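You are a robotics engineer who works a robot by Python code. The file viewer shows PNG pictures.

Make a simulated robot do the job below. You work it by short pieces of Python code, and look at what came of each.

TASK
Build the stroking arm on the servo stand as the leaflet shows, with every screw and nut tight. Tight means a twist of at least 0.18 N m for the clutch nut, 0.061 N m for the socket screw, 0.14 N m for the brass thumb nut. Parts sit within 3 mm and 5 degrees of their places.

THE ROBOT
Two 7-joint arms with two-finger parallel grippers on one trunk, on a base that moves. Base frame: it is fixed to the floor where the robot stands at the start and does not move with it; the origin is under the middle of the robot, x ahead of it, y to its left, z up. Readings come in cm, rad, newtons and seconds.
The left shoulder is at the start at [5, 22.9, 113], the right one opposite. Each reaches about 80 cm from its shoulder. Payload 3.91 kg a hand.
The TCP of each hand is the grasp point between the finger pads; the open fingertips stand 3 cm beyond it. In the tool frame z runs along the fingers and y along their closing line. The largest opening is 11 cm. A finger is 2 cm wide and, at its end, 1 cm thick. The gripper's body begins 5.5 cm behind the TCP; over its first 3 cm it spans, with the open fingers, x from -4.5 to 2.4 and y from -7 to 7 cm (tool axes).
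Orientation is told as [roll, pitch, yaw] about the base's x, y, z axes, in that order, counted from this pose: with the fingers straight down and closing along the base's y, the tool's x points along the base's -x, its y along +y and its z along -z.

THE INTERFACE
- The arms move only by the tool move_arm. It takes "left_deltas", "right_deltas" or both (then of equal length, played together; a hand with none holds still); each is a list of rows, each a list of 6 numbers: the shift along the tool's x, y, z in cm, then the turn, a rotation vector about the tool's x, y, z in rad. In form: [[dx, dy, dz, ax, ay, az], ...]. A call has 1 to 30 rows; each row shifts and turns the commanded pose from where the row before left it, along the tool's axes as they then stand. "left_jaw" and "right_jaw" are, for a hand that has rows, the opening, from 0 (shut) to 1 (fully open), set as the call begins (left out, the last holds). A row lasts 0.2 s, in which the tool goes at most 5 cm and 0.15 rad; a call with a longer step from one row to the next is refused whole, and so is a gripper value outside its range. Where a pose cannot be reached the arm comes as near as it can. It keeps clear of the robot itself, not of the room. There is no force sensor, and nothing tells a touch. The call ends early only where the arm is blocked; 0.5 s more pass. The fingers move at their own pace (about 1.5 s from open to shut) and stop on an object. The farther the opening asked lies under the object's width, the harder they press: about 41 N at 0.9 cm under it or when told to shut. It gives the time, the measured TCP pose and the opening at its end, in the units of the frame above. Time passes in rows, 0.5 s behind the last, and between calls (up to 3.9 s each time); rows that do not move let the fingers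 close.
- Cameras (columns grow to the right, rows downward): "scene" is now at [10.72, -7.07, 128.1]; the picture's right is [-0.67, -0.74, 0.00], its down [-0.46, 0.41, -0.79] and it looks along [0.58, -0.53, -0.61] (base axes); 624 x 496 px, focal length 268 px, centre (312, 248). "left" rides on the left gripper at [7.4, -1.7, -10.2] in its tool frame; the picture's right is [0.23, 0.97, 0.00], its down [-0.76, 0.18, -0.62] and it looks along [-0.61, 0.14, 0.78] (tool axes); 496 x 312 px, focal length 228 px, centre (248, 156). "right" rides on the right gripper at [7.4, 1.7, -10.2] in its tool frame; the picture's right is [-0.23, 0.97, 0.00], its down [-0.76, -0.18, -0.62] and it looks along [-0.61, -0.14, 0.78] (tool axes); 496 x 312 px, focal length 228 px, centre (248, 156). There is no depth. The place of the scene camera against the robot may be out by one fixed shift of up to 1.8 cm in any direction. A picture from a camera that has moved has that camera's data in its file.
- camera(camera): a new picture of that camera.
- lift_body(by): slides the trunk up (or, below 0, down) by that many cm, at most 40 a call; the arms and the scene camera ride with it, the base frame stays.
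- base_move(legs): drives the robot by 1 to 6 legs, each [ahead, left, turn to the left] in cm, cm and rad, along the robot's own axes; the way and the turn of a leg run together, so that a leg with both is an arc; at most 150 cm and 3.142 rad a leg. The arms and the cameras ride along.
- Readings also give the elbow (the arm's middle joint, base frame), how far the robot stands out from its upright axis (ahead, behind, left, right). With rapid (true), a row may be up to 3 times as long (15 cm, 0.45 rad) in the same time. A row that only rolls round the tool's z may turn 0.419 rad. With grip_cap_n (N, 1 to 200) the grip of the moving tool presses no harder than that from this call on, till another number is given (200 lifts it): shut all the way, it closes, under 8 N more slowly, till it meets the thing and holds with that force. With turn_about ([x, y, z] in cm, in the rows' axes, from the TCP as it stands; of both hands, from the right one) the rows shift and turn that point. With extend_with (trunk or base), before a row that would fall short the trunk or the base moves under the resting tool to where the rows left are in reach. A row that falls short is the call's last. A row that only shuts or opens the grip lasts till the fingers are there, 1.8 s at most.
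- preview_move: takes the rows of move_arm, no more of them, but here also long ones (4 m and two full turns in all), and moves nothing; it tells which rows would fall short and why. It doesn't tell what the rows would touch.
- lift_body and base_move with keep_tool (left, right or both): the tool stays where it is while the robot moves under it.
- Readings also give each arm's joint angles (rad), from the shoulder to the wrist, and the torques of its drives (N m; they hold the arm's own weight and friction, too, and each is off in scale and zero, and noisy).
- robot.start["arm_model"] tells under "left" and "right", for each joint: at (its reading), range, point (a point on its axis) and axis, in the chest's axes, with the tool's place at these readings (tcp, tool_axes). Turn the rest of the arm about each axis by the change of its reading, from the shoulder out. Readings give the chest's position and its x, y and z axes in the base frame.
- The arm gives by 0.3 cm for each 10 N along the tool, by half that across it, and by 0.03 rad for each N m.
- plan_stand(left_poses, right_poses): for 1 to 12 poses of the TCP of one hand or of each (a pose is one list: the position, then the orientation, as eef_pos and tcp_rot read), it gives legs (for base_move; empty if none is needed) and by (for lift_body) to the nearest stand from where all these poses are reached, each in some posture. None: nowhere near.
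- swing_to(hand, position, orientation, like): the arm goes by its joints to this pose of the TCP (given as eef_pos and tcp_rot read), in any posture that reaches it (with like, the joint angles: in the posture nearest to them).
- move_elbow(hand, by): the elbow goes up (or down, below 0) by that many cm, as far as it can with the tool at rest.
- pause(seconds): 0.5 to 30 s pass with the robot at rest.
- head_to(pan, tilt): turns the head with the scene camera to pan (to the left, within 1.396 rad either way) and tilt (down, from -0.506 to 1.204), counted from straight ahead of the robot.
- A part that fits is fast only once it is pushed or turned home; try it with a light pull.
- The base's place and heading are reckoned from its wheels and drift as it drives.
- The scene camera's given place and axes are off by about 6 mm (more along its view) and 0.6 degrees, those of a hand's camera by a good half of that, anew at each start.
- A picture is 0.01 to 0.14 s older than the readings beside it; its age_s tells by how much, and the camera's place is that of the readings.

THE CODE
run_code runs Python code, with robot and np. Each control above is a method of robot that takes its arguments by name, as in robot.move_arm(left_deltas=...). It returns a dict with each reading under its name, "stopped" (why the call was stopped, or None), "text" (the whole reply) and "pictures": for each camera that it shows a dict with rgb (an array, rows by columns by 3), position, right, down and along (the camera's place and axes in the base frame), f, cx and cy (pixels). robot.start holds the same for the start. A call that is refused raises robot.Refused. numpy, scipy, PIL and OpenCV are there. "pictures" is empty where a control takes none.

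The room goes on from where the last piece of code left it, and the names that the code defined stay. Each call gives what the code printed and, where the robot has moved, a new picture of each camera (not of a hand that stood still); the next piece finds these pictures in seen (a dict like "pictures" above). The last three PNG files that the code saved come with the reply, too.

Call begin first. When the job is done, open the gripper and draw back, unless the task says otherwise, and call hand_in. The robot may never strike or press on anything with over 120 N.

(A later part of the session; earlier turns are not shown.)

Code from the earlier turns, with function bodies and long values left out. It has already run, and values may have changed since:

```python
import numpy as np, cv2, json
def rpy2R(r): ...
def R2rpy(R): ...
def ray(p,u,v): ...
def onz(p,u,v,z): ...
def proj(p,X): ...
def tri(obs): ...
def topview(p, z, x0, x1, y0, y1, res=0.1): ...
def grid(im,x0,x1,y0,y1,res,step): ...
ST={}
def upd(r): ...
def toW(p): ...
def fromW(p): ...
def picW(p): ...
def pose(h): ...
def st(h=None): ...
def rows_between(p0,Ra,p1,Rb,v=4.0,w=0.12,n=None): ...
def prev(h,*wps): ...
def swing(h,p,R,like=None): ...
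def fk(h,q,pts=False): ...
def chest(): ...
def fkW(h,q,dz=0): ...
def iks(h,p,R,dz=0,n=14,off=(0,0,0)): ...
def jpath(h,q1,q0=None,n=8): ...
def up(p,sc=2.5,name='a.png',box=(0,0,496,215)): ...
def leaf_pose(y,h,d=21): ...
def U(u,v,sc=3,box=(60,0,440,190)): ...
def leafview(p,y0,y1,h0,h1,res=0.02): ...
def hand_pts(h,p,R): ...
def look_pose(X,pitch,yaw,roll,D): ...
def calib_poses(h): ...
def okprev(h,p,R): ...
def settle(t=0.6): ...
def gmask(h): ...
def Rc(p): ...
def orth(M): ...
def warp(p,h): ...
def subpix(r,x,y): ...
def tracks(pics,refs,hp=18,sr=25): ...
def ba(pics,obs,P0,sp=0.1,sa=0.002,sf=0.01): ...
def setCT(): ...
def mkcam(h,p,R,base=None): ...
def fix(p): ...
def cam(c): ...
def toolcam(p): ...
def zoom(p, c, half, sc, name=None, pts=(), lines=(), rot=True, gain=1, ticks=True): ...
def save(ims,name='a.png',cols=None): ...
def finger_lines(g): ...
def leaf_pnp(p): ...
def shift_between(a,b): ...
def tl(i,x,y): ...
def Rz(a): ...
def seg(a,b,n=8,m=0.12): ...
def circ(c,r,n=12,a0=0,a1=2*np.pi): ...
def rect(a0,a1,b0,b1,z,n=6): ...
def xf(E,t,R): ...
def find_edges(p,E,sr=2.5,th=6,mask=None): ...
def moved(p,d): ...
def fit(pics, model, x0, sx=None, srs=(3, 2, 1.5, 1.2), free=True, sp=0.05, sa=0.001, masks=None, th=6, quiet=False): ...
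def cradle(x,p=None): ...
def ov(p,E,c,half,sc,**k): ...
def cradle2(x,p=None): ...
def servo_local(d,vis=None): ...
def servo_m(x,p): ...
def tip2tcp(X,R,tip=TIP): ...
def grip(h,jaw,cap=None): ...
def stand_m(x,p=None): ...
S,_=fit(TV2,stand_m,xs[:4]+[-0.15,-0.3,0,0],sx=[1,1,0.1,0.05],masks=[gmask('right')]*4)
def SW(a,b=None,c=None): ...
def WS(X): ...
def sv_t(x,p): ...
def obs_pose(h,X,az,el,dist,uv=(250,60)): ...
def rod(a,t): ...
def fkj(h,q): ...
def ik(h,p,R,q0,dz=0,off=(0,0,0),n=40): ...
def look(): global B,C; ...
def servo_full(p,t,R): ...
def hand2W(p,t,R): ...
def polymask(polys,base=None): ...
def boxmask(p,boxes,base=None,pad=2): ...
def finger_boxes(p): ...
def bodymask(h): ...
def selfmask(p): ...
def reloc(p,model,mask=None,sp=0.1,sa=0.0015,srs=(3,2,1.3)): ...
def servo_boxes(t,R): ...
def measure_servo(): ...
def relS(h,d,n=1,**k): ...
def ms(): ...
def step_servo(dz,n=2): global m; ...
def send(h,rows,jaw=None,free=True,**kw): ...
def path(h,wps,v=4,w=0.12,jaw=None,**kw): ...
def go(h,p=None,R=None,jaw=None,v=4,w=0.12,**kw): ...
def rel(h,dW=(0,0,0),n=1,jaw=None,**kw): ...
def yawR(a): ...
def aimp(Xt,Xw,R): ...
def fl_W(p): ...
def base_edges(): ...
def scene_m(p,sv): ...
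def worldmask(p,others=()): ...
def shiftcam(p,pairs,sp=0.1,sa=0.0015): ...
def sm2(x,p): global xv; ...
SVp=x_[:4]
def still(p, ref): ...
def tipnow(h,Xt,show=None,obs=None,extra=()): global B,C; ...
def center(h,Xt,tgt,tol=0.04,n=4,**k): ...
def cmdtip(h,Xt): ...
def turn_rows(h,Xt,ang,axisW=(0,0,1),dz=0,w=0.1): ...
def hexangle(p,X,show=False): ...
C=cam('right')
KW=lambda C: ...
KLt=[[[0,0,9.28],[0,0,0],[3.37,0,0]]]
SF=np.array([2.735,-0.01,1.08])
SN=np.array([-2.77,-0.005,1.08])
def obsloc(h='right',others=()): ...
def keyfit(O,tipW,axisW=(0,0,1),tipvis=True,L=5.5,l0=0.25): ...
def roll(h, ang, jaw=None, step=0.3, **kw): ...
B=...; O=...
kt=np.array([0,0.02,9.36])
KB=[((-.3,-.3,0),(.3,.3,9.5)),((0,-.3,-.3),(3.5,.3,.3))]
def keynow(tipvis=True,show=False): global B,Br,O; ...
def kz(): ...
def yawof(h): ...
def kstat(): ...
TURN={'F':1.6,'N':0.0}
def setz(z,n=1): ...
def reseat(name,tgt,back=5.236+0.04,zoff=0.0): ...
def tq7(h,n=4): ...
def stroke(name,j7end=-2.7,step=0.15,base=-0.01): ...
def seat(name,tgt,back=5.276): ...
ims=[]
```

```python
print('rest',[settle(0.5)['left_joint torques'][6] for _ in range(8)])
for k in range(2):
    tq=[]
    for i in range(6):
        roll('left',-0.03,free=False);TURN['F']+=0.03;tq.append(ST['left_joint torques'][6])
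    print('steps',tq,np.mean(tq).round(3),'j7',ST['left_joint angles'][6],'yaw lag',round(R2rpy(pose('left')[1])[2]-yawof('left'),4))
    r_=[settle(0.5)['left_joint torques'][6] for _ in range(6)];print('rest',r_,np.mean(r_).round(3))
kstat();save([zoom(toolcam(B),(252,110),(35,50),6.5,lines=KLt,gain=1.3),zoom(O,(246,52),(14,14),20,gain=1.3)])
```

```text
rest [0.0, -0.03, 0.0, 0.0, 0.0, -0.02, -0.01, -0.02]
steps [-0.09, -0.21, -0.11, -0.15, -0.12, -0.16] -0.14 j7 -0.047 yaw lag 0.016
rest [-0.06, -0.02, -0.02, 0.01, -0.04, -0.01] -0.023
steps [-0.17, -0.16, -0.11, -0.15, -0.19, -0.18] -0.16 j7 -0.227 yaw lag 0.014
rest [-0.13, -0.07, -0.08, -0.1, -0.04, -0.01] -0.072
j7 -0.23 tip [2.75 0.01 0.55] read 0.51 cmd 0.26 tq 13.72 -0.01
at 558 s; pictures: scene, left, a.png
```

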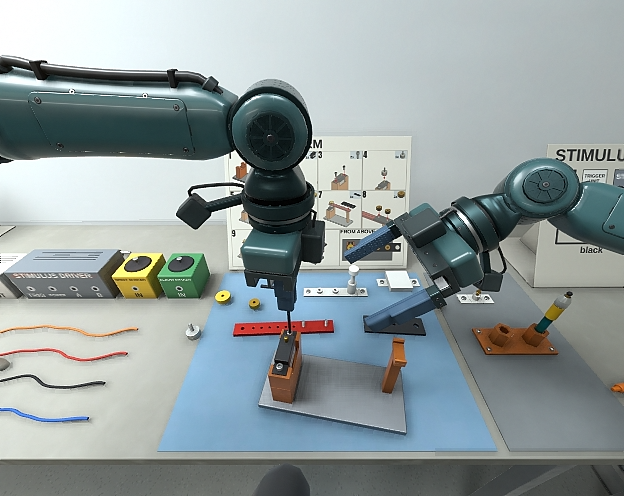

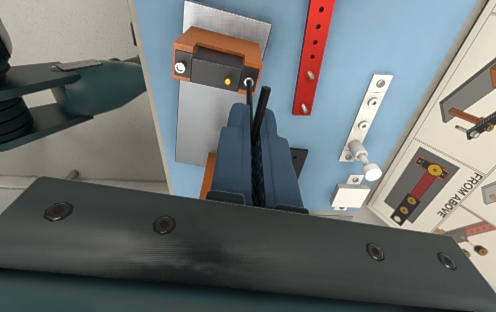

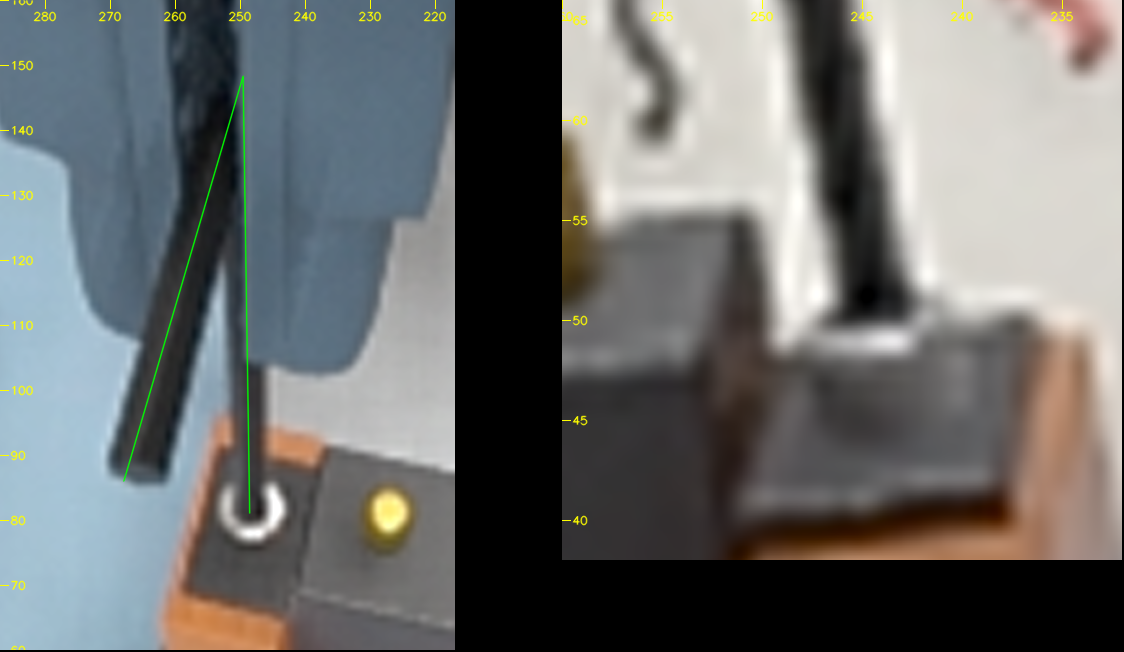

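```python
roll('left',0.02,free=False);setz(1.5,3);setz(3.0,2)
j=ST['left_joint angles'][6];print(j,yawof('left'))
roll('left',0.91-yawof('left'),free=False)
relS('left',[SN[0]-SF[0],SN[1]-SF[1],0],n=3,free=False);setz(1.5,2)
print(keynow(True,show=True),cmdtip('left',kt),ST['left_joint angles'])
```

```text
-0.23 -1.7220000000000004
(array([-2.91 , -0.005,  1.322]), array([-2.942, -0.019,  1.344]), array([-0.051, -0.091, -0.022,  0.184])) [-2.875  0.049  1.5  ] [2.346, 0.33, -1.967, 2.082, 2.197, -1.178, 2.388]
at 565 s; pictures: scene, left, a.png
```

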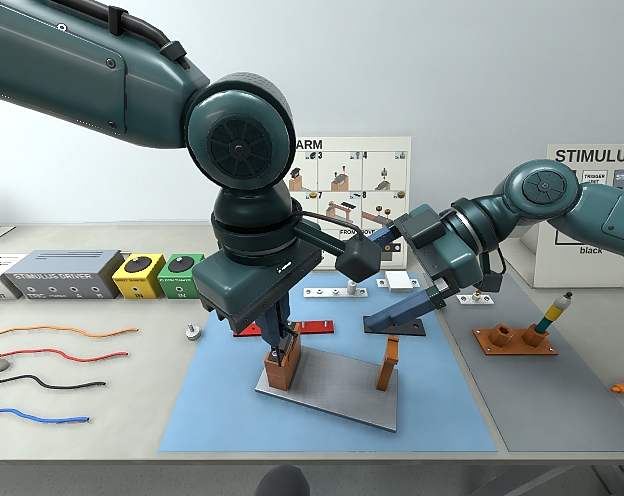

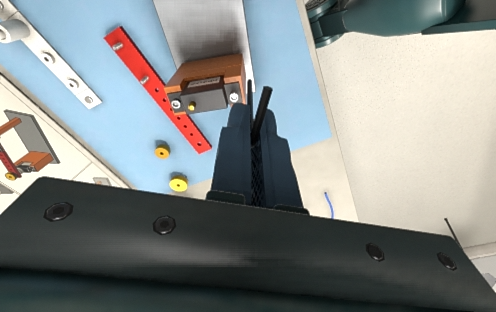

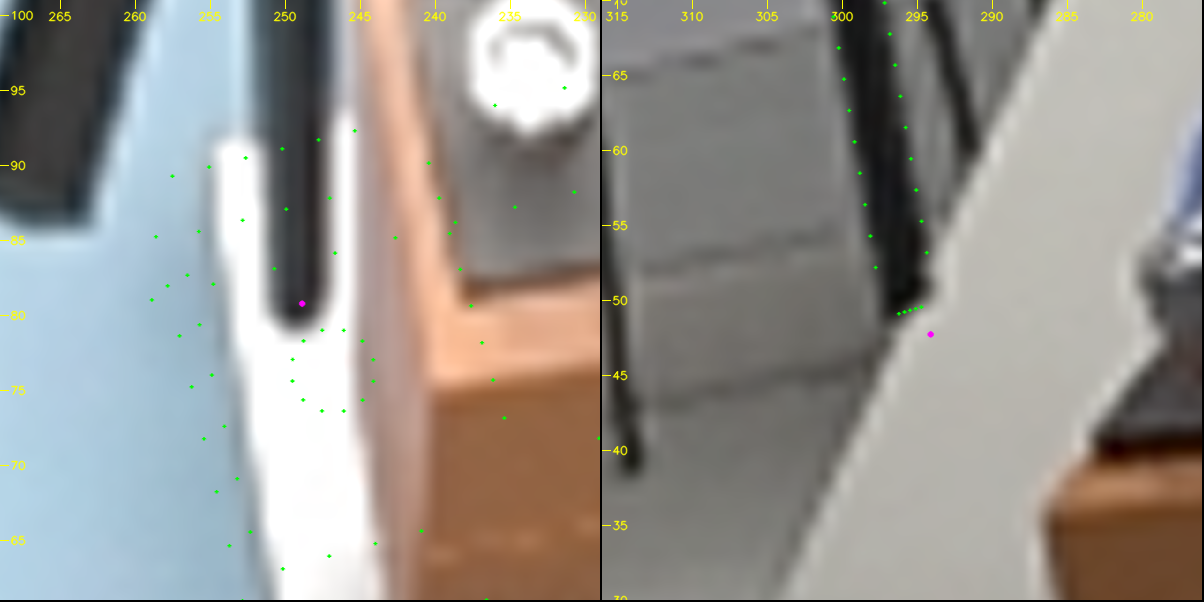

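```python
relS('left',[0,0,3],n=2);look();A=cam('scene');st()
save([ov(C,scene_m(C,SVp),(250,55),(70,55),6,gain=1.3),ov(B,scene_m(B,SVp),(215,60),(70,60),5.5),zoom(A,(330,380),(90,70),4.5),zoom(toolcam(B),(252,110),(35,50),6.5,lines=KLt,gain=1.3)],cols=2)
```

```text
left pos [ 47.6    3.86 107.53] rpy [-0.003  0.     0.916] gap 0.36 q [2.395, 0.347, -1.929, 2.044, 2.269, -1.244, 2.346] elb [ 42.  32. 135.]
right pos [ 54.59  -8.64 103.99] rpy [ 0.    -0.968  1.675] gap 11.0 q [1.396, 1.042, -1.318, 2.058, 2.211, -0.97, -0.845] elb [ 38. -49. 111.]
t 565.7 chest [ 16.18   0.47 113.57]
at 566 s; pictures: scene, left, a.png
```

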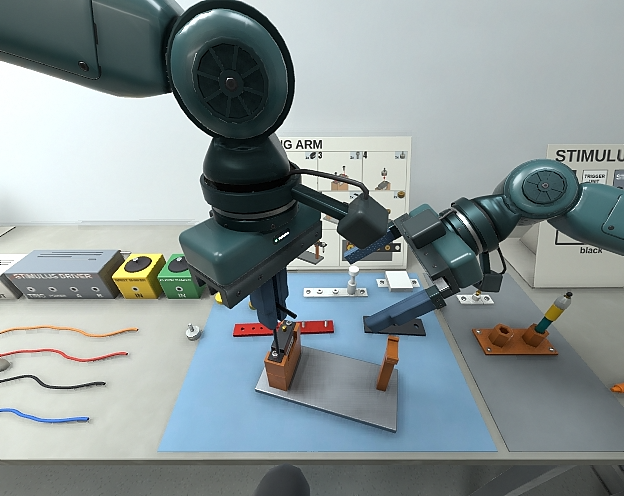

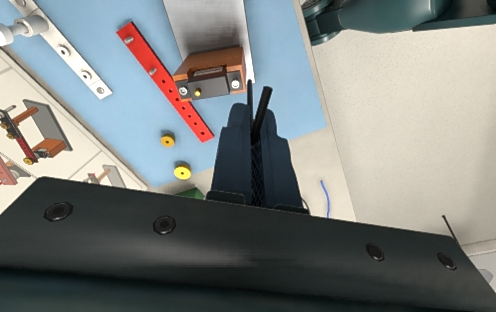

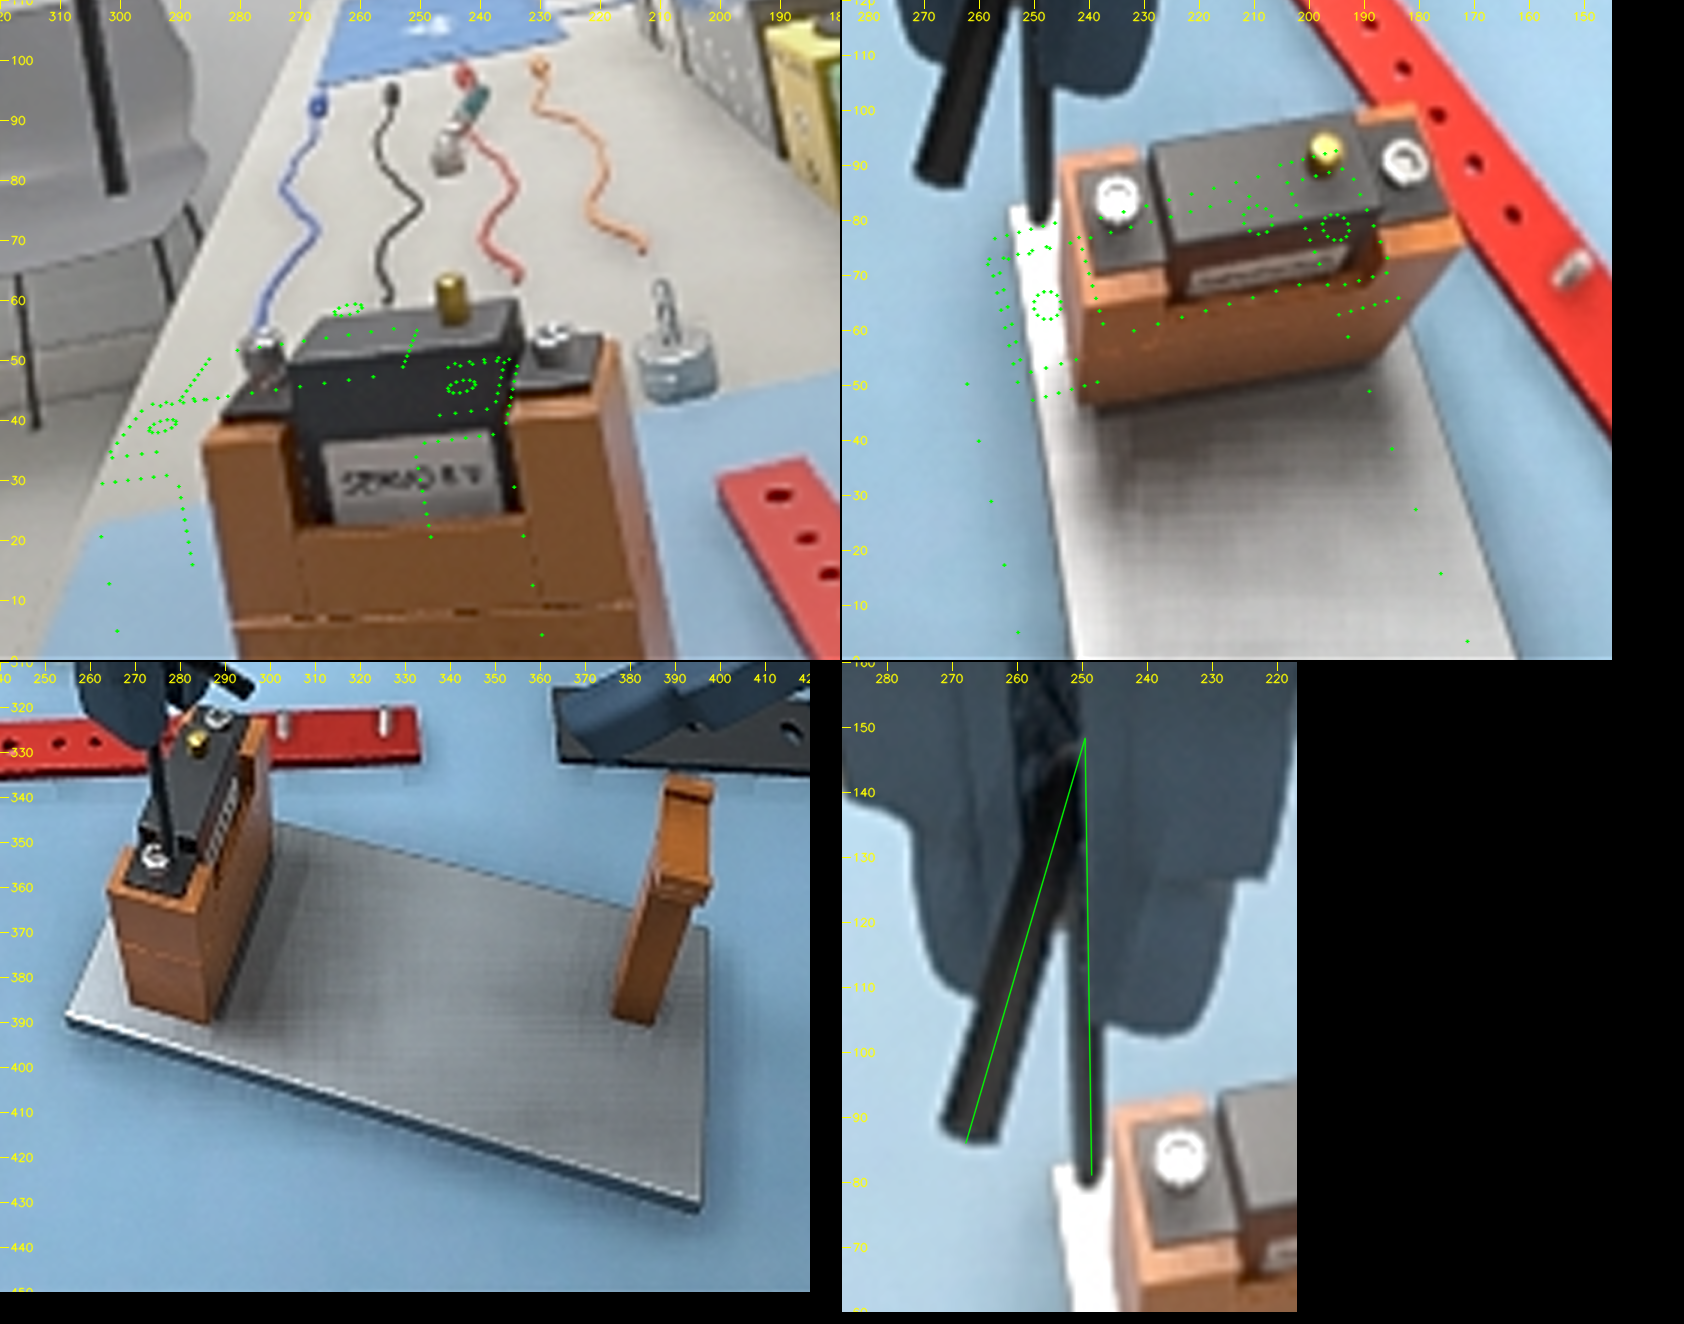

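```python
n_,e1=tri([(B,235,83.5),(C,276,53.2)]);f_,e2=tri([(B,183,90.5),(C,228,54.3)]);print(n_,f_,e1,e2)
n_=onz(B,235,83.5,S[2]+1.08);f_=onz(B,183,90.5,S[2]+0.7);d=f_-n_;print(n_,f_,np.linalg.norm(d[:2]))
S_hist=[S.copy()]
def refitS(pics,x0,masks,srs=(3,2,1.3,1)):
    global S
    def m(x,p):
        global S
        old=S;S=np.array([x[0],x[1],old[2],x[2]]);E=scene_m(p,SVp);S=old;return E
    x,cs=fit(pics,m,x0,sx=[1,1,0.1],masks=masks,sp=0.06,srs=srs);S=np.array([x[0],x[1],S[2],x[2]]);S_hist.append(S.copy());return cs
mB=boxmask(B,[(B['tcp'],B['R'],lo,hi) for lo,hi in KB],worldmask(B))
cs_=refitS([B,C],[*((n_+f_)/2)[:2],np.arctan2(d[1],d[0])],[mB,worldmask(C)])
print(S,S-S_hist[0])
save([ov(c,scene_m(c,SVp),proj(c,SW(0,0,0)).round(),(55,50),6.5,gain=1.3,pts=[SW(SN),SW(SF-[0,0,0.36])]) for c in cs_])
```

```text
[49.523  4.733 94.757] [54.792  3.278 94.375] [array([-0.3,  0.3]), array([ 0.3, -0.2])] [array([-0.2,  0.2]), array([ 0.2, -0.2])]
[49.463  4.689 94.847] [54.722  3.248 94.467] 5.453484629837586
fit [52.14   3.962 -0.27 ] sd [0.045 0.053 0.002] n 243 med 0.3
[52.14   3.962 93.767 -0.27 ] [ 1.739  0.61   0.    -0.095]
at 566 s; pictures: a.png
```

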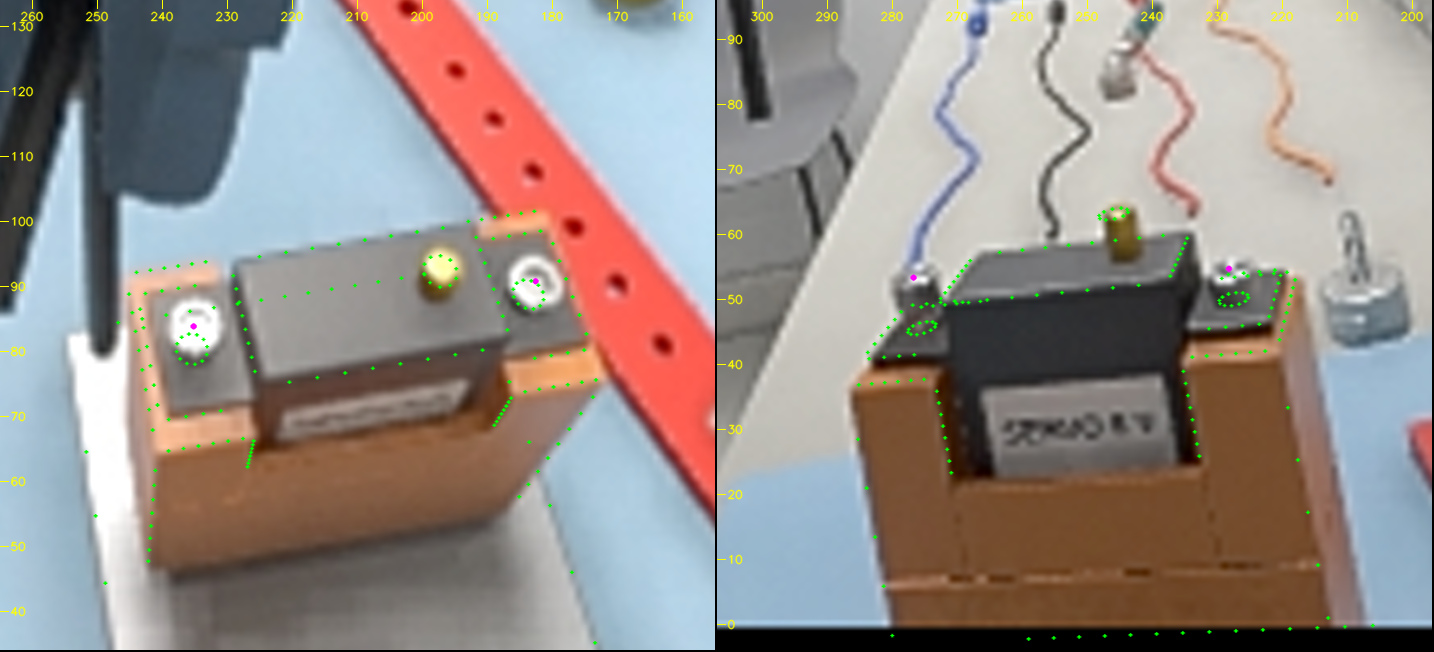

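```python
go('left',aimp(kt,SW(SN+[-0.06,0.1,2]),yawR(0.81)),yawR(0.81),v=1.5,free=False)
setz(1.5,2);print(keynow(True)[0])
d=seat('N',SN,back=0);keynow(False,show=True)
if d<0.12:
    hit=stroke('N',step=0.3);kstat();print(TURN)
```

```text
[-2.892 -0.04   1.409]
above [-2.78 -0.    1.12] in [-2.73 -0.01  0.77] read 0.68 expect own 0.94 read 0.83 tq1 9.81
depth err -0.16
2.0:0.75/0.0 1.7:0.74/0.02 1.4:0.74/0.02 1.1:0.73/-0.01 0.8:0.73/0.01 0.6:0.73/-0.01 0.3:0.72/0.04 -0.0:0.78/-0.03 -0.3:0.77/-0.04 -0.6:0.77/0.01 -0.9:0.88/-0.05 -1.2:0.87/0.03 -1.5:0.75/-0.02 -1.8:0.81/-0.01 -2.1:0.72/0.06 -2.3:0.85/-0.05 -2.6:0.84/0.02 -2.7:0.84/-0.02
j7 -2.70 tip [-2.74 -0.03  0.77] read 0.84 cmd 0.61 tq 12.77 -0.02
{'F': 34.14799999999986, 'N': 5.158999999999999}
at 580 s; pictures: scene, left, a.png
```

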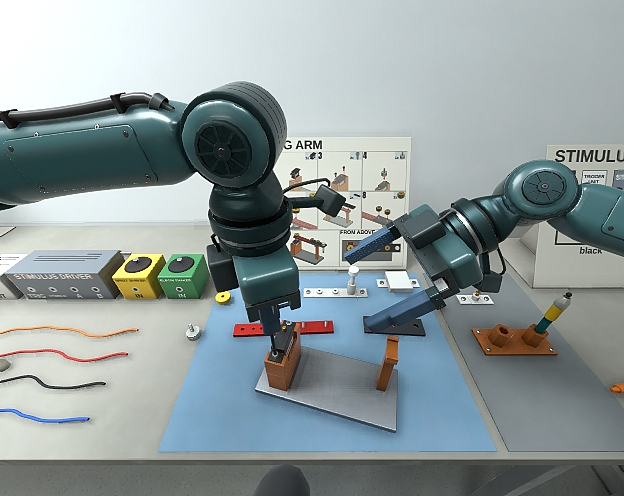

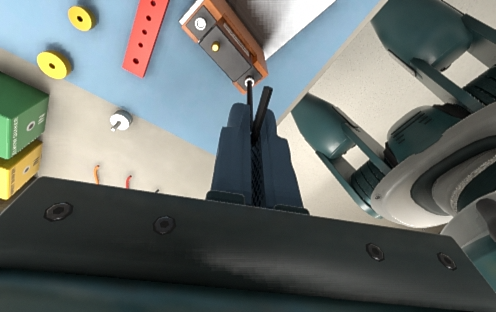

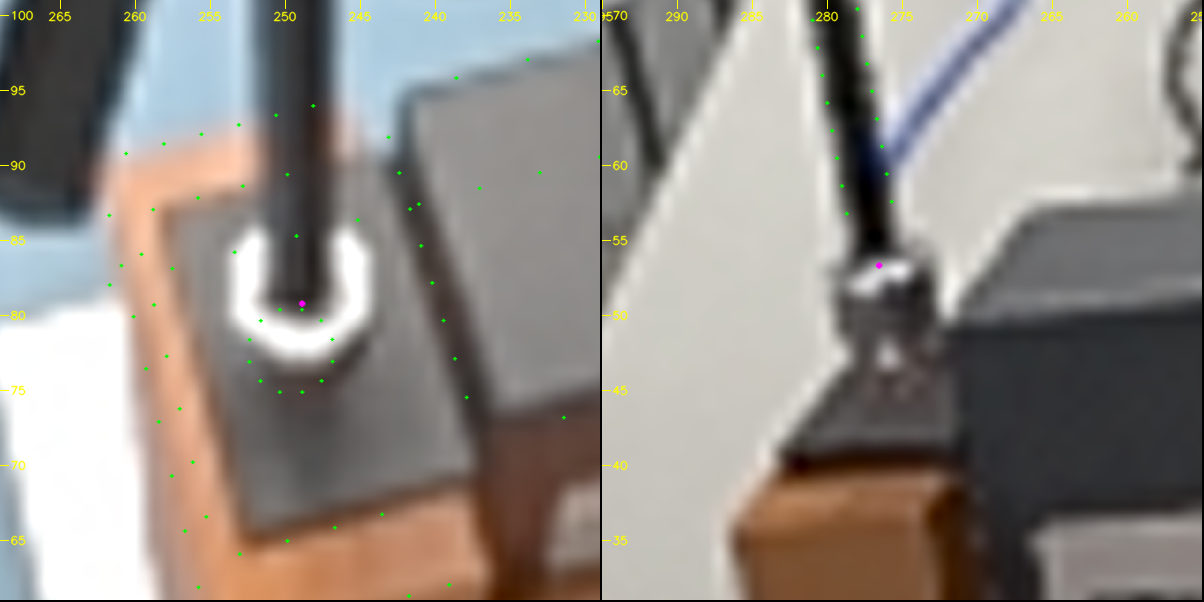

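```python
def gray(p): return cv2.cvtColor(p['rgb'],cv2.COLOR_RGB2GRAY).astype(np.float32)
def imshift(a,b,box,sr=10):
    x0,y0,x1,y1=box;T=gray(a)[y0:y1,x0:x1];G_=np.pad(gray(b),sr,mode='edge')[y0:y1+2*sr,x0:x1+2*sr]
    r=cv2.matchTemplate(G_,T,cv2.TM_CCOEFF_NORMED);_,mx,_,(x,y)=cv2.minMaxLoc(r)
    if 0<x<2*sr and 0<y<2*sr: x,y=subpix(r,x,y)
    return np.array([x-sr,y-sr])
CRBOX=(215,5,290,42)
def safelift(top,slack):
    ref=cam('right')
    if slack: roll('left',slack,free=False);print('slack tq',ST['left_joint torques'][6],end=' ')
    for z in(top-0.27,top-0.05,top+0.15):
        setz(z);d=imshift(ref,cam('right'),CRBOX)
        if np.linalg.norm(d)>1.0: print('STAND MOVES',z,d,ST['left_joint torques']);return False
    return True
def cycle(name,tgt,step,slack=0.04):
    top=1.08-min(TURN[name],33)*0.07/(2*np.pi)
    if not safelift(top,slack): return 'stuck'
    d=seat(name,tgt,5.276-slack)
    if d>0.12: return 'notin'
    return 'torque' if stroke(name,step=step) else None
for k in range(4):
    res=cycle('N',SN,0.3);print(TURN)
    if res: print(res);break
kstat();save([zoom(O,(276,52),(14,14),20,gain=1.3,pts=[SW(SN)])])
```

```text
slack tq 0.07 above [-2.84  0.03  1.08] in [-2.8   0.02  1.09] read 1.11 expect own 0.88 read 0.77 tq1 6.9
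depth err 0.27
above [-2.8   0.03  1.12] in [-2.71 -0.06  0.76] read 0.76 expect own 0.88 read 0.77 tq1 9.55
depth err -0.07
2.1:0.76/-0.01 1.8:0.76/0.03 1.5:0.75/0.0 1.2:0.85/0.03 1.0:0.84/0.01 0.7:0.84/0.04 0.4:0.74/0.02 0.1:0.73/0.0 -0.2:0.87/0.0 -0.5:0.86/0.0 -0.8:0.86/-0.01 -1.1:0.86/-0.02 -1.4:0.85/-0.05 -1.6:0.79/-0.01 -1.9:0.79/-0.05 -2.2:0.78/0.01 -2.5:0.78/0.0 -2.7:0.77/0.0
{'F': 34.14799999999986, 'N': 10.425000000000002}
slack tq 0.04 above [-2.72 -0.01  0.94] in [-2.73 -0.03  0.82] read 0.77 expect own 0.82 read 0.71 tq1 11.0
depth err 0.03
2.1:0.75/-0.01 1.8:0.74/0.02 1.5:0.69/0.02 1.2:0.77/0.01 1.0:0.83/0.0 0.7:0.72/0.03 0.4:0.71/-0.02 0.1:0.67/-0.04 -0.2:0.66/-0.03 -0.5:0.66/0.0 -0.8:0.66/-0.01 -1.1:0.65/-0.04 -1.3:0.65/-0.01 -1.6:0.64/0.04 -1.9:0.64/0.02 -2.2:0.64/0.0 -2.5:0.68/-0.04 -2.7:0.68/0.03
{'F': 34.14799999999986, 'N': 15.701000000000015}
slack tq -0.03 above [-2.75  0.01  0.89] in [-2.73 -0.02  0.79] read 0.86 expect own 0.77 read 0.66 tq1 8.46
depth err 0.11
2.1:0.85/-0.01 1.8:0.85/0.02 1.5:0.84/0.04 1.2:0.84/0.0 1.0:0.83/0.02 0.7:0.83/-0.01 0.4:0.83/0.03 0.1:0.82/0.01 -0.2:0.82/0.01 -0.5:0.62/0.01 -0.8:0.62/-0.02 -1.1:0.62/-0.03 -1.4:0.61/0.01 -1.6:0.61/0.13 -1.9:0.61/0.04 -2.2:0.60/-0.02 -2.5:0.71/0.0 -2.7:0.70/0.04
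{'F': 34.14799999999986, 'N': 20.976000000000028}
slack tq 0.04 above [-2.74 -0.03  0.82] in [-2.75 -0.04  0.8 ] read 0.9 expect own 0.71 read 0.60 tq1 6.87
depth err 0.2
above [-2.73 -0.03  0.79] in [-2.73 -0.04  0.77] read 0.9 expect own 0.71 read 0.60 tq1 7.84
depth err 0.18
above [-2.73 -0.01  0.76] in [-2.74 -0.02  0.76] read 0.9 expect own 0.71 read 0.60 tq1 7.6
depth err 0.18
above [-2.75  0.01  0.81] in [-2.75  0.01  0.76] read 0.9 expect own 0.71 read 0.60 tq1 8.5
depth err 0.18
above [-2.74  0.02  0.78] in [-2.76  0.01  0.78] read 0.9 expect own 0.71 read 0.60 tq1 7.26
depth err 0.19
{'F': 34.14799999999986, 'N': 20.976000000000028}
notin
j7 2.56 tip [-2.76  0.01  0.8 ] read 0.9 cmd 0.38 tq 7.26 0.04
at 653 s; pictures: scene, left, a.png
```

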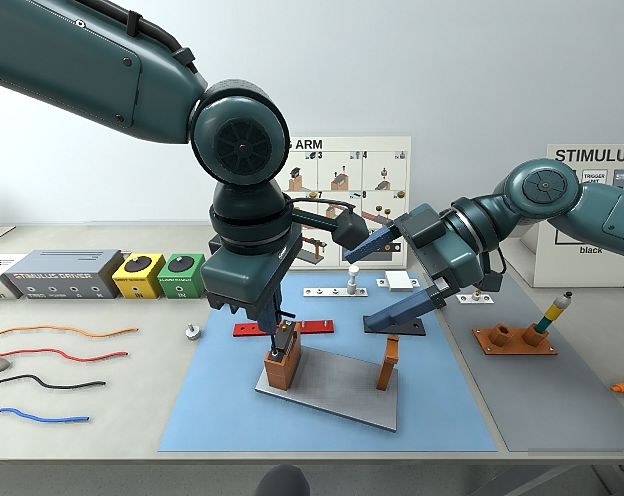

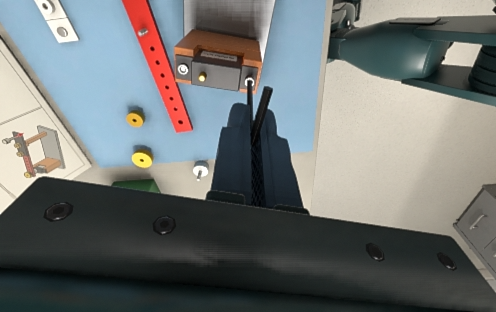

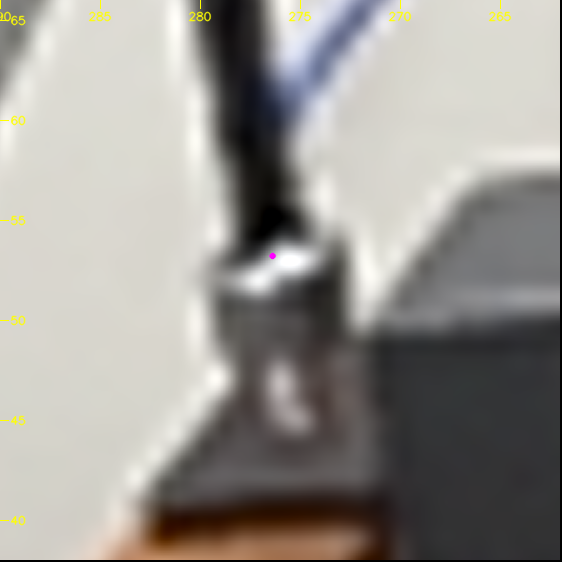

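```python
ZO=0.17
def setz(z,n=1): relS('left',[0,0,z+ZO-cmdtip('left',kt)[2]],n=n,free=False)
def reseat(name,tgt,back=5.276):
    top=1.08-min(TURN[name],33)*0.07/(2*np.pi)
    setz(top+0.4,2)
    m,own,x=keynow(False)
    if m[2]<top+0.2: print('low!',m);setz(top+0.6)
    if back: roll('left',back,free=False,step=0.35)
    setz(top+0.18)
    for i in range(4):
        m,own,x=keynow(False);e=tgt[:2]-m[:2]
        if np.linalg.norm(e)<0.05 or i==3: break
        relS('left',[0.6*e[0],0.6*e[1],0],free=False)
    print('above',m.round(2),end=' ')
    setz(top-0.47,3);m,own,x=keynow(False);print('in',m.round(2),'read',kz(),'top %.2f'%top,'tq1',ST['left_joint torques'][0])
    return (m[2]+kz())/2-(top-0.23)
TURN['N']=0.5
d=seat('N',SN,0);ims=[]
if d<0.12:
    stroke('N',step=0.3);kstat();ims.append(zoom(O,(276,52),(12,12),15,gain=1.3,pts=[SW(SN)]))
    for k in range(2):
        res=cycle('N',SN,0.3);print(TURN);kstat();ims.append(zoom(O,(276,52),(12,12),15,gain=1.3,pts=[SW(SN)]))
        if res: print(res);break
    save(ims)
```

```text
above [-2.74  0.01  1.24] in [-2.75  0.02  0.74] read 0.73 top 1.07 tq1 10.68
depth err -0.11
2.3:0.73/-0.06 2.0:0.76/-0.04 1.8:0.72/-0.03 1.5:0.70/0.03 1.2:0.74/0.03 0.9:0.74/0.01 0.7:0.82/-0.03 0.4:0.82/0.07 0.1:0.82/-0.03 -0.2:0.64/0.0 -0.5:0.63/-0.04 -0.8:0.63/-0.03 -1.1:0.62/0.01 -1.4:0.72/-0.03 -1.6:0.72/-0.04 -1.9:0.71/-0.02 -2.2:0.71/-0.06 -2.5:0.71/-0.02 -2.7:0.71/0.01
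j7 -2.69 tip [-2.73 -0.02  0.77] read 0.71 cmd 0.77 tq 14.68 0.01
slack tq 0.02 above [-2.75 -0.02  1.16] in [-2.72 -0.01  0.65] read 0.75 top 1.01 tq1 11.08
depth err -0.08
2.0:0.75/-0.02 1.8:0.75/0.01 1.5:0.74/-0.04 1.2:0.68/0.01 0.9:0.67/0.0 0.6:0.67/0.02 0.4:0.67/-0.02 0.1:0.66/0.01 -0.2:0.66/0.01 -0.5:0.66/0.0 -0.8:0.78/0.0 -1.1:0.78/-0.03 -1.4:0.77/-0.03 -1.6:0.77/0.02 -1.9:0.77/-0.01 -2.2:0.76/-0.03 -2.5:0.76/-0.01 -2.7:0.76/0.01
{'F': 34.14799999999986, 'N': 11.351000000000004}
j7 -2.70 tip [-2.76  0.    0.65] read 0.76 cmd 0.71 tq 13.5 0.01
slack tq 0.06 above [-2.72  0.06  0.96] in [-2.72  0.01  0.6 ] read 0.66 top 0.95 tq1 11.83
depth err -0.09
2.0:0.65/0.0 1.8:0.65/0.01 1.5:0.65/-0.02 1.2:0.64/-0.05 0.9:0.73/0.02 0.6:0.72/-0.03 0.4:0.72/-0.05 0.1:0.72/0.01 -0.2:0.71/0.04 -0.5:0.71/-0.08 (avg 0.033) -0.8:0.70/0.03 -1.1:0.70/-0.02 -1.4:0.70/-0.03 -1.7:0.69/-0.02 -1.9:0.69/0.01 -2.2:0.63/0.02 -2.5:0.62/-0.02 -2.7:0.62/-0.02
{'F': 34.14799999999986, 'N': 16.619000000000014}
j7 -2.69 tip [-2.78  0.04  0.48] read 0.62 cmd 0.65 tq 13.75 -0.02
at 710 s; pictures: scene, left, a.png
```

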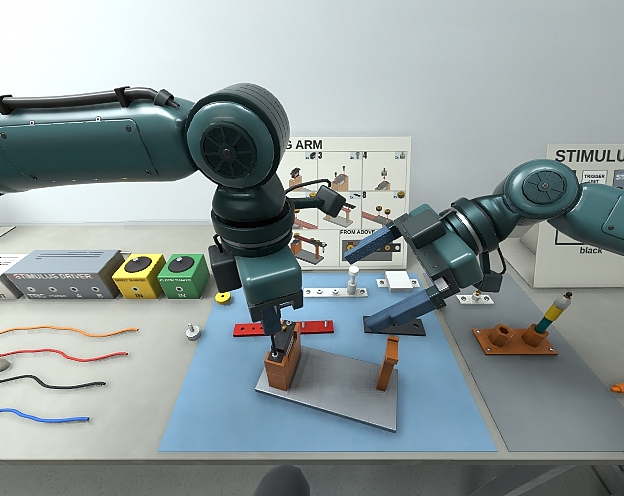

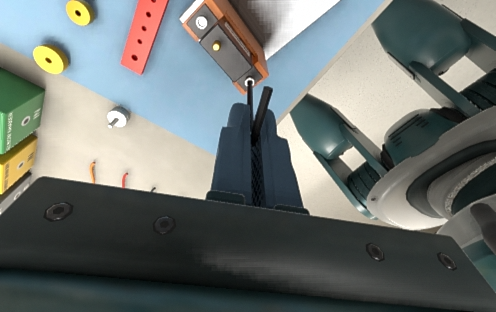

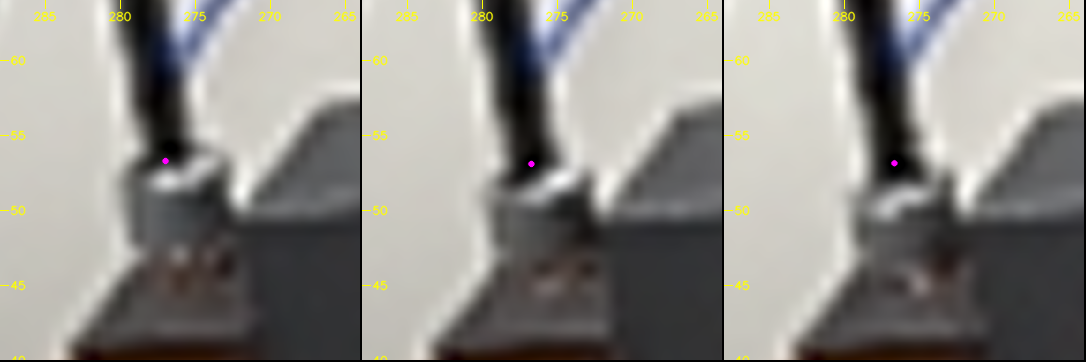

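```python
def stroke(name,j7end=-2.7,step=0.15,base=-0.01):
    log=[];T=[]
    while ST['left_joint angles'][6]>j7end+0.03:
        a=min(step,ST['left_joint angles'][6]-j7end);r=roll('left',-a,free=False);TURN[name]+=a
        t=ST['left_joint torques'][6];T.append(t);log.append(f"{ST['left_joint angles'][6]:.1f}:{kz():.2f}/{t}")
        if (len(T)>2 and np.mean(T[-3:])<base-0.065) or t<-0.16: print(' '.join(log));print('TORQUE');return True
        if r.get('stopped'): break
    print(' '.join(log));return False
ims=[]
for k in range(4):
    res=cycle('N',SN,0.3 if TURN['N']<24 else 0.2,slack=0.04 if TURN['N']<30 else 0.12);print(TURN);kstat();ims.append(zoom(O,(276,52),(12,12),15,gain=1.3,pts=[SW(SN)]))
    if res: print(res);break
save(ims)
```

```text
slack tq 0.02 above [-2.73 -0.02  1.07] in [-2.74 -0.01  0.58] read 0.64 top 0.89 tq1 10.14
depth err -0.06
2.0:0.64/-0.01 1.7:0.63/0.03 1.5:0.63/-0.02 1.2:0.62/-0.03 0.9:0.62/-0.02 0.6:0.62/-0.02 0.4:0.64/0.0 0.1:0.64/-0.01 -0.2:0.63/-0.03 -0.5:0.63/-0.07 -0.8:0.63/-0.02 -1.1:0.62/0.05 -1.4:0.62/-0.02 -1.6:0.62/-0.04 -1.9:0.61/-0.03 -2.2:0.61/-0.04 -2.5:0.60/0.0 -2.7:0.60/-0.03
{'F': 34.14799999999986, 'N': 21.890000000000025}
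j7 -2.70 tip [-2.75 -0.01  0.56] read 0.6 cmd 0.59 tq 14.87 -0.03
slack tq 0.06 above [-2.75  0.02  0.91] in [-2.72 -0.01  0.49] read 0.51 top 0.84 tq1 10.67
depth err -0.1
2.0:0.51/0.02 1.7:0.50/-0.02 1.5:0.54/0.04 1.2:0.54/0.01 0.9:0.52/-0.03 0.7:0.52/0.05 0.4:0.52/0.01 0.1:0.50/0.0 -0.2:0.50/-0.01 -0.5:0.50/-0.05 -0.8:0.47/-0.02 -1.1:0.56/0.0 -1.4:0.55/-0.01 -1.6:0.55/-0.03 -1.9:0.55/-0.02 -2.2:0.54/-0.03 -2.5:0.54/-0.01 -2.7:0.54/0.02
{'F': 34.14799999999986, 'N': 27.17100000000004}
j7 -2.70 tip [-2.76 -0.01  0.44] read 0.54 cmd 0.54 tq 13.35 0.02
slack tq 0.04 above [-2.76  0.02  0.87] in [-2.72 -0.02  0.44] read 0.56 top 0.78 tq1 10.34
depth err -0.05
2.1:0.55/0.02 1.9:0.55/0.01 1.7:0.55/-0.03 1.6:0.54/0.03 1.4:0.54/0.0 1.2:0.54/-0.02 1.0:0.54/-0.01 0.8:0.53/0.0 0.7:0.53/0.01 0.5:0.53/0.03 0.3:0.50/0.01 0.1:0.50/0.0 -0.1:0.49/-0.04 -0.3:0.49/0.0 -0.5:0.49/0.0 -0.7:0.48/-0.01 -0.9:0.48/0.01 -1.1:0.48/-0.01 -1.3:0.48/0.0 -1.5:0.47/-0.01 -1.6:0.47/0.03 -1.8:0.47/0.01 -2.0:0.47/0.02 -2.2:0.47/-0.02 -2.4:0.35/-0.04 -2.6:0.35/-0.01 -2.7:0.35/-0.06
{'F': 34.14799999999986, 'N': 32.453000000000024}
j7 -2.70 tip [-2.76 -0.01  0.35] read 0.35 cmd 0.48 tq 13.81 -0.06
slack tq -0.04 above [-2.73 -0.    0.71] in [-2.73 -0.03  0.37] read 0.32 top 0.72 tq1 11.18
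depth err -0.14
2.1:0.31/-0.06 1.9:0.31/-0.11 1.7:0.40/-0.06
TORQUE
{'F': 34.14799999999986, 'N': 33.05300000000003}
j7 1.74 tip [-2.74 -0.01  0.24] read 0.4 cmd 0.42 tq 11.95 -0.06
torque
at 782 s; pictures: scene, left, a.png
```

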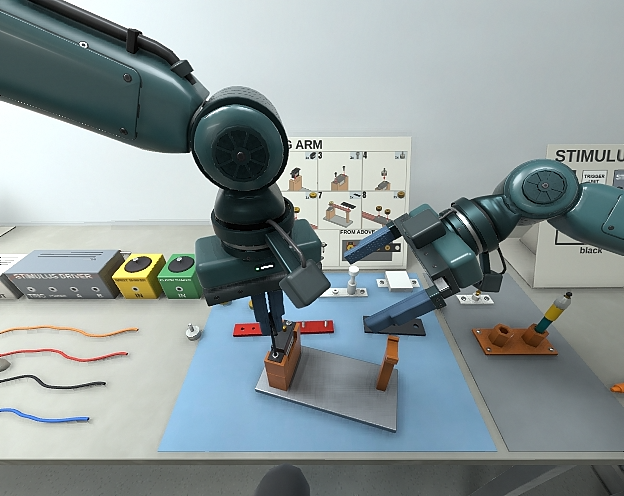

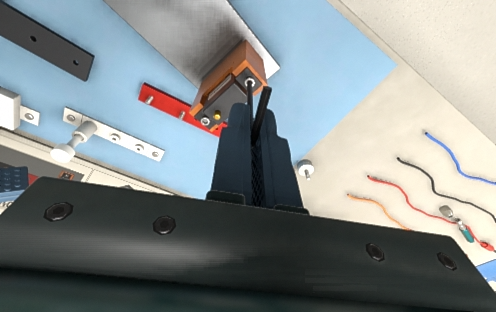

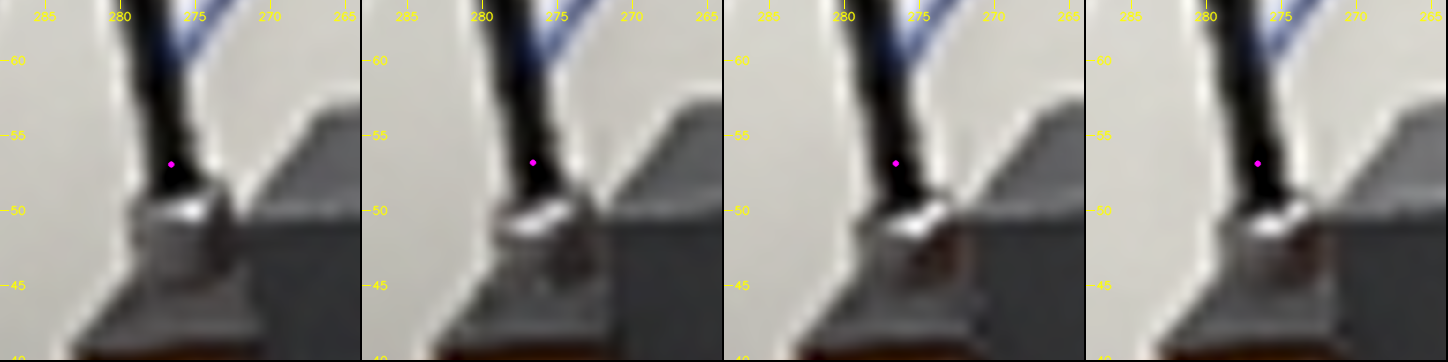

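```python
def tighten(h,target,step=0.04,n=6,maxk=8,name=None):
    for k in range(maxk):
        tq=[]
        for i in range(n):
            roll(h,-step,free=False);tq.append(ST[h+'_joint torques'][6])
            if name: TURN[name]+=step
        print('j7',ST[h+'_joint angles'][6],tq,np.mean(tq).round(3))
        if abs(np.mean(tq))>=target: return True
    return False
ok=tighten('left',0.13,name='N')
ref=cam('right');tq=[]
for i in range(5): roll('left',0.025,free=False);tq.append(ST['left_joint torques'][6])
print('ccw',tq)
def slowlift(z0,z1,dz=0.12):
    ref=cam('right')
    for z in np.arange(z0,z1,dz):
        setz(z);d=imshift(ref,cam('right'),CRBOX);print('z %.2f read %.2f'%(z,kz()),d.round(1),ST['left_joint torques'][0],ST['left_joint torques'][2],ST['left_joint torques'][6])
        if np.linalg.norm(d)>1.2: print('STAND MOVES');return False
    return True
ok=slowlift(0.37,1.15)
keynow(False,show=True)
```

```text
j7 1.517 [-0.12, -0.08, -0.09, -0.11, -0.19, -0.11] -0.117
j7 1.311 [-0.11, -0.12, -0.1, -0.14, -0.1, -0.11] -0.113
j7 1.096 [-0.13, -0.16, -0.13, -0.19, -0.12, -0.13] -0.143
ccw [0.0, 0.02, 0.08, 0.06, 0.06]
z 0.37 read 0.40 [0.1 0. ] 13.0 3.24 0.06
z 0.49 read 0.40 [0.3 0. ] 14.41 3.87 -0.01
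z 0.61 read 0.55 [ 0.4 -0. ] 14.96 4.01 -0.03
z 0.73 read 0.64 [ 0.3 -0. ] 14.95 3.8 -0.03
z 0.85 read 0.73 [0.3 0. ] 15.19 3.71 -0.01
z 0.97 read 0.90 [0.3 0. ] 14.65 3.73 0.0
z 1.09 read 0.92 [0.3 0. ] 15.12 4.03 0.02
at 796 s; pictures: scene, left, a.png
```

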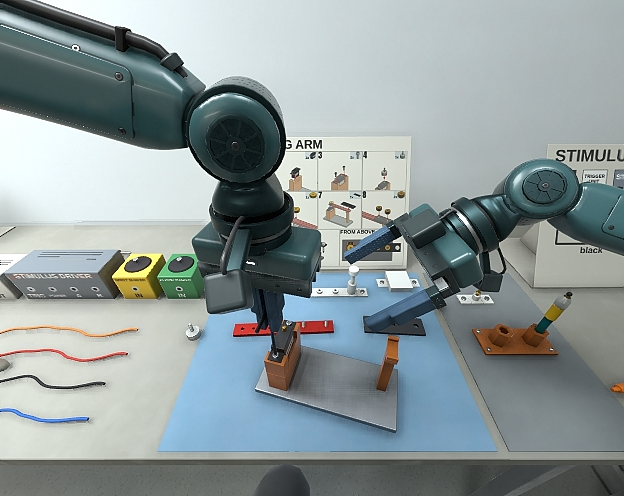

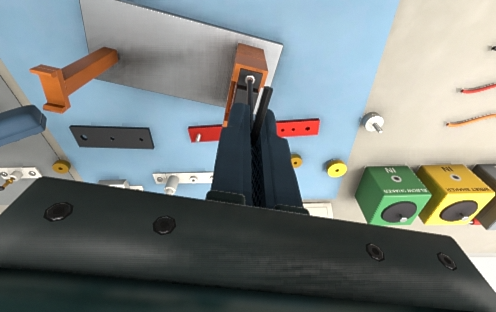

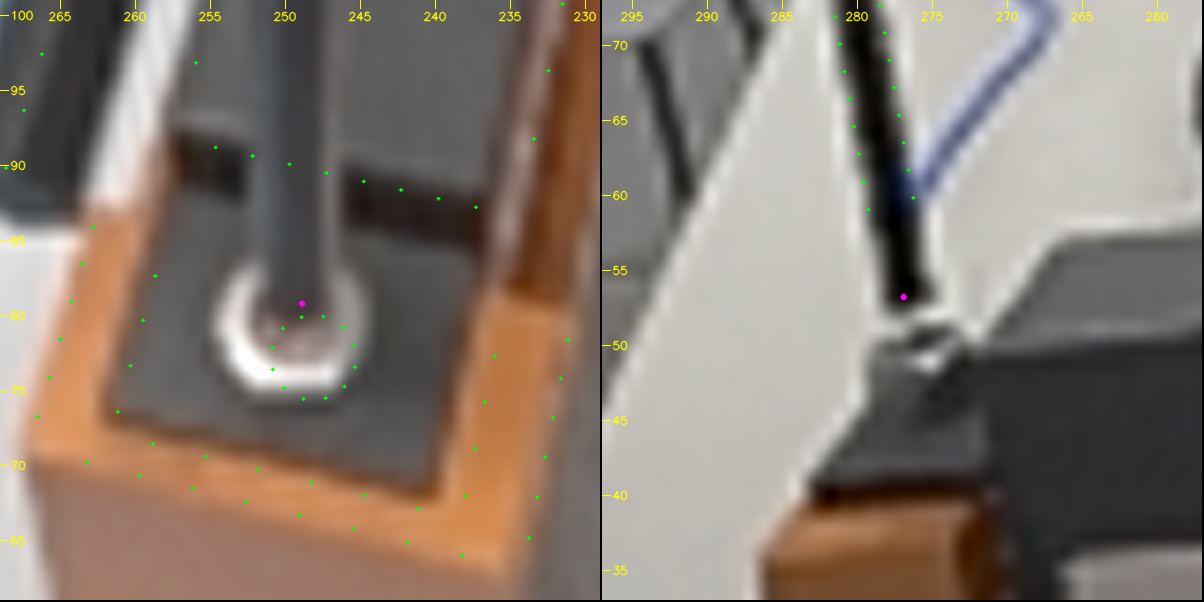

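```python
setz(3.0,2);roll('left',0.305-yawof('left'),free=False);relS('left',[SF[0]-SN[0],SF[1]-SN[1],0],n=3,free=False);setz(1.3,2)
d=reseat('F',SF,0);print(d);keynow(False,show=True)
```

```text
low! [ 2.731 -0.088  0.895]
above [2.69 0.   0.78] in [ 2.71 -0.01  0.68] read 0.74 top 0.71 tq1 10.69
0.22908184739614523
at 804 s; pictures: scene, left, a.png
```

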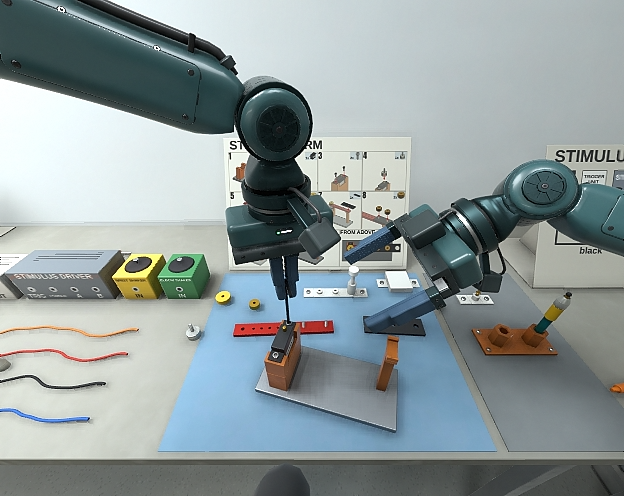

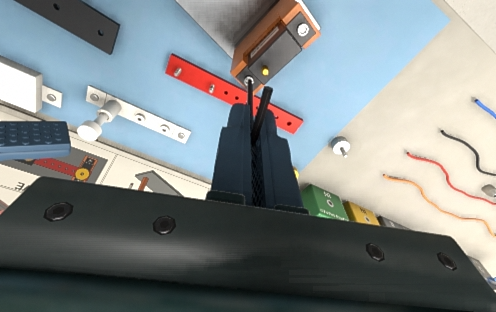

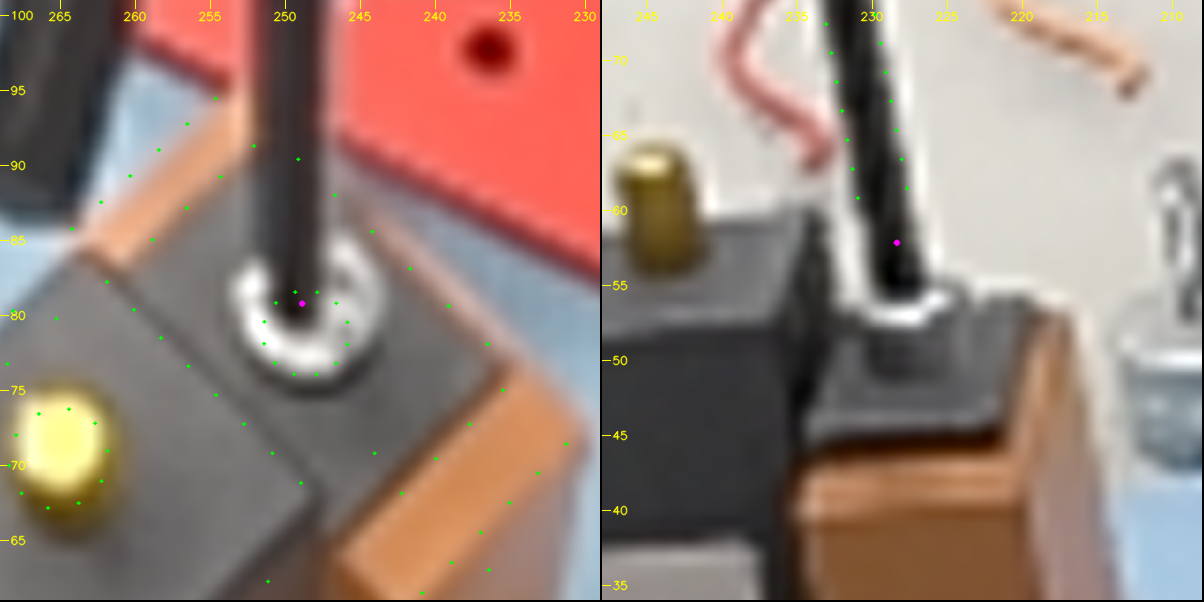

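```python
setz(0.95);relS('left',[0.09,-0.01,0],free=False);print(keynow(False)[0]);setz(0.42,3);kstat()
for i in range(12):
    if kz()<0.55: break
    roll('left',-0.09,free=False);print(round(yawof('left'),2),kz(),ST['left_joint torques'][6])
setz(0.25);kstat();keynow(False,show=True)
```

```text
[ 2.795 -0.001  0.771]
j7 1.57 tip [ 2.77 -0.07  0.6 ] read 0.62 cmd 0.59 tq 12.61 0.08
0.22 0.47 -0.17
j7 1.49 tip [ 2.78 -0.04  0.45] read 0.46 cmd 0.42 tq 11.26 -0.11
at 807 s; pictures: scene, left, a.png
```

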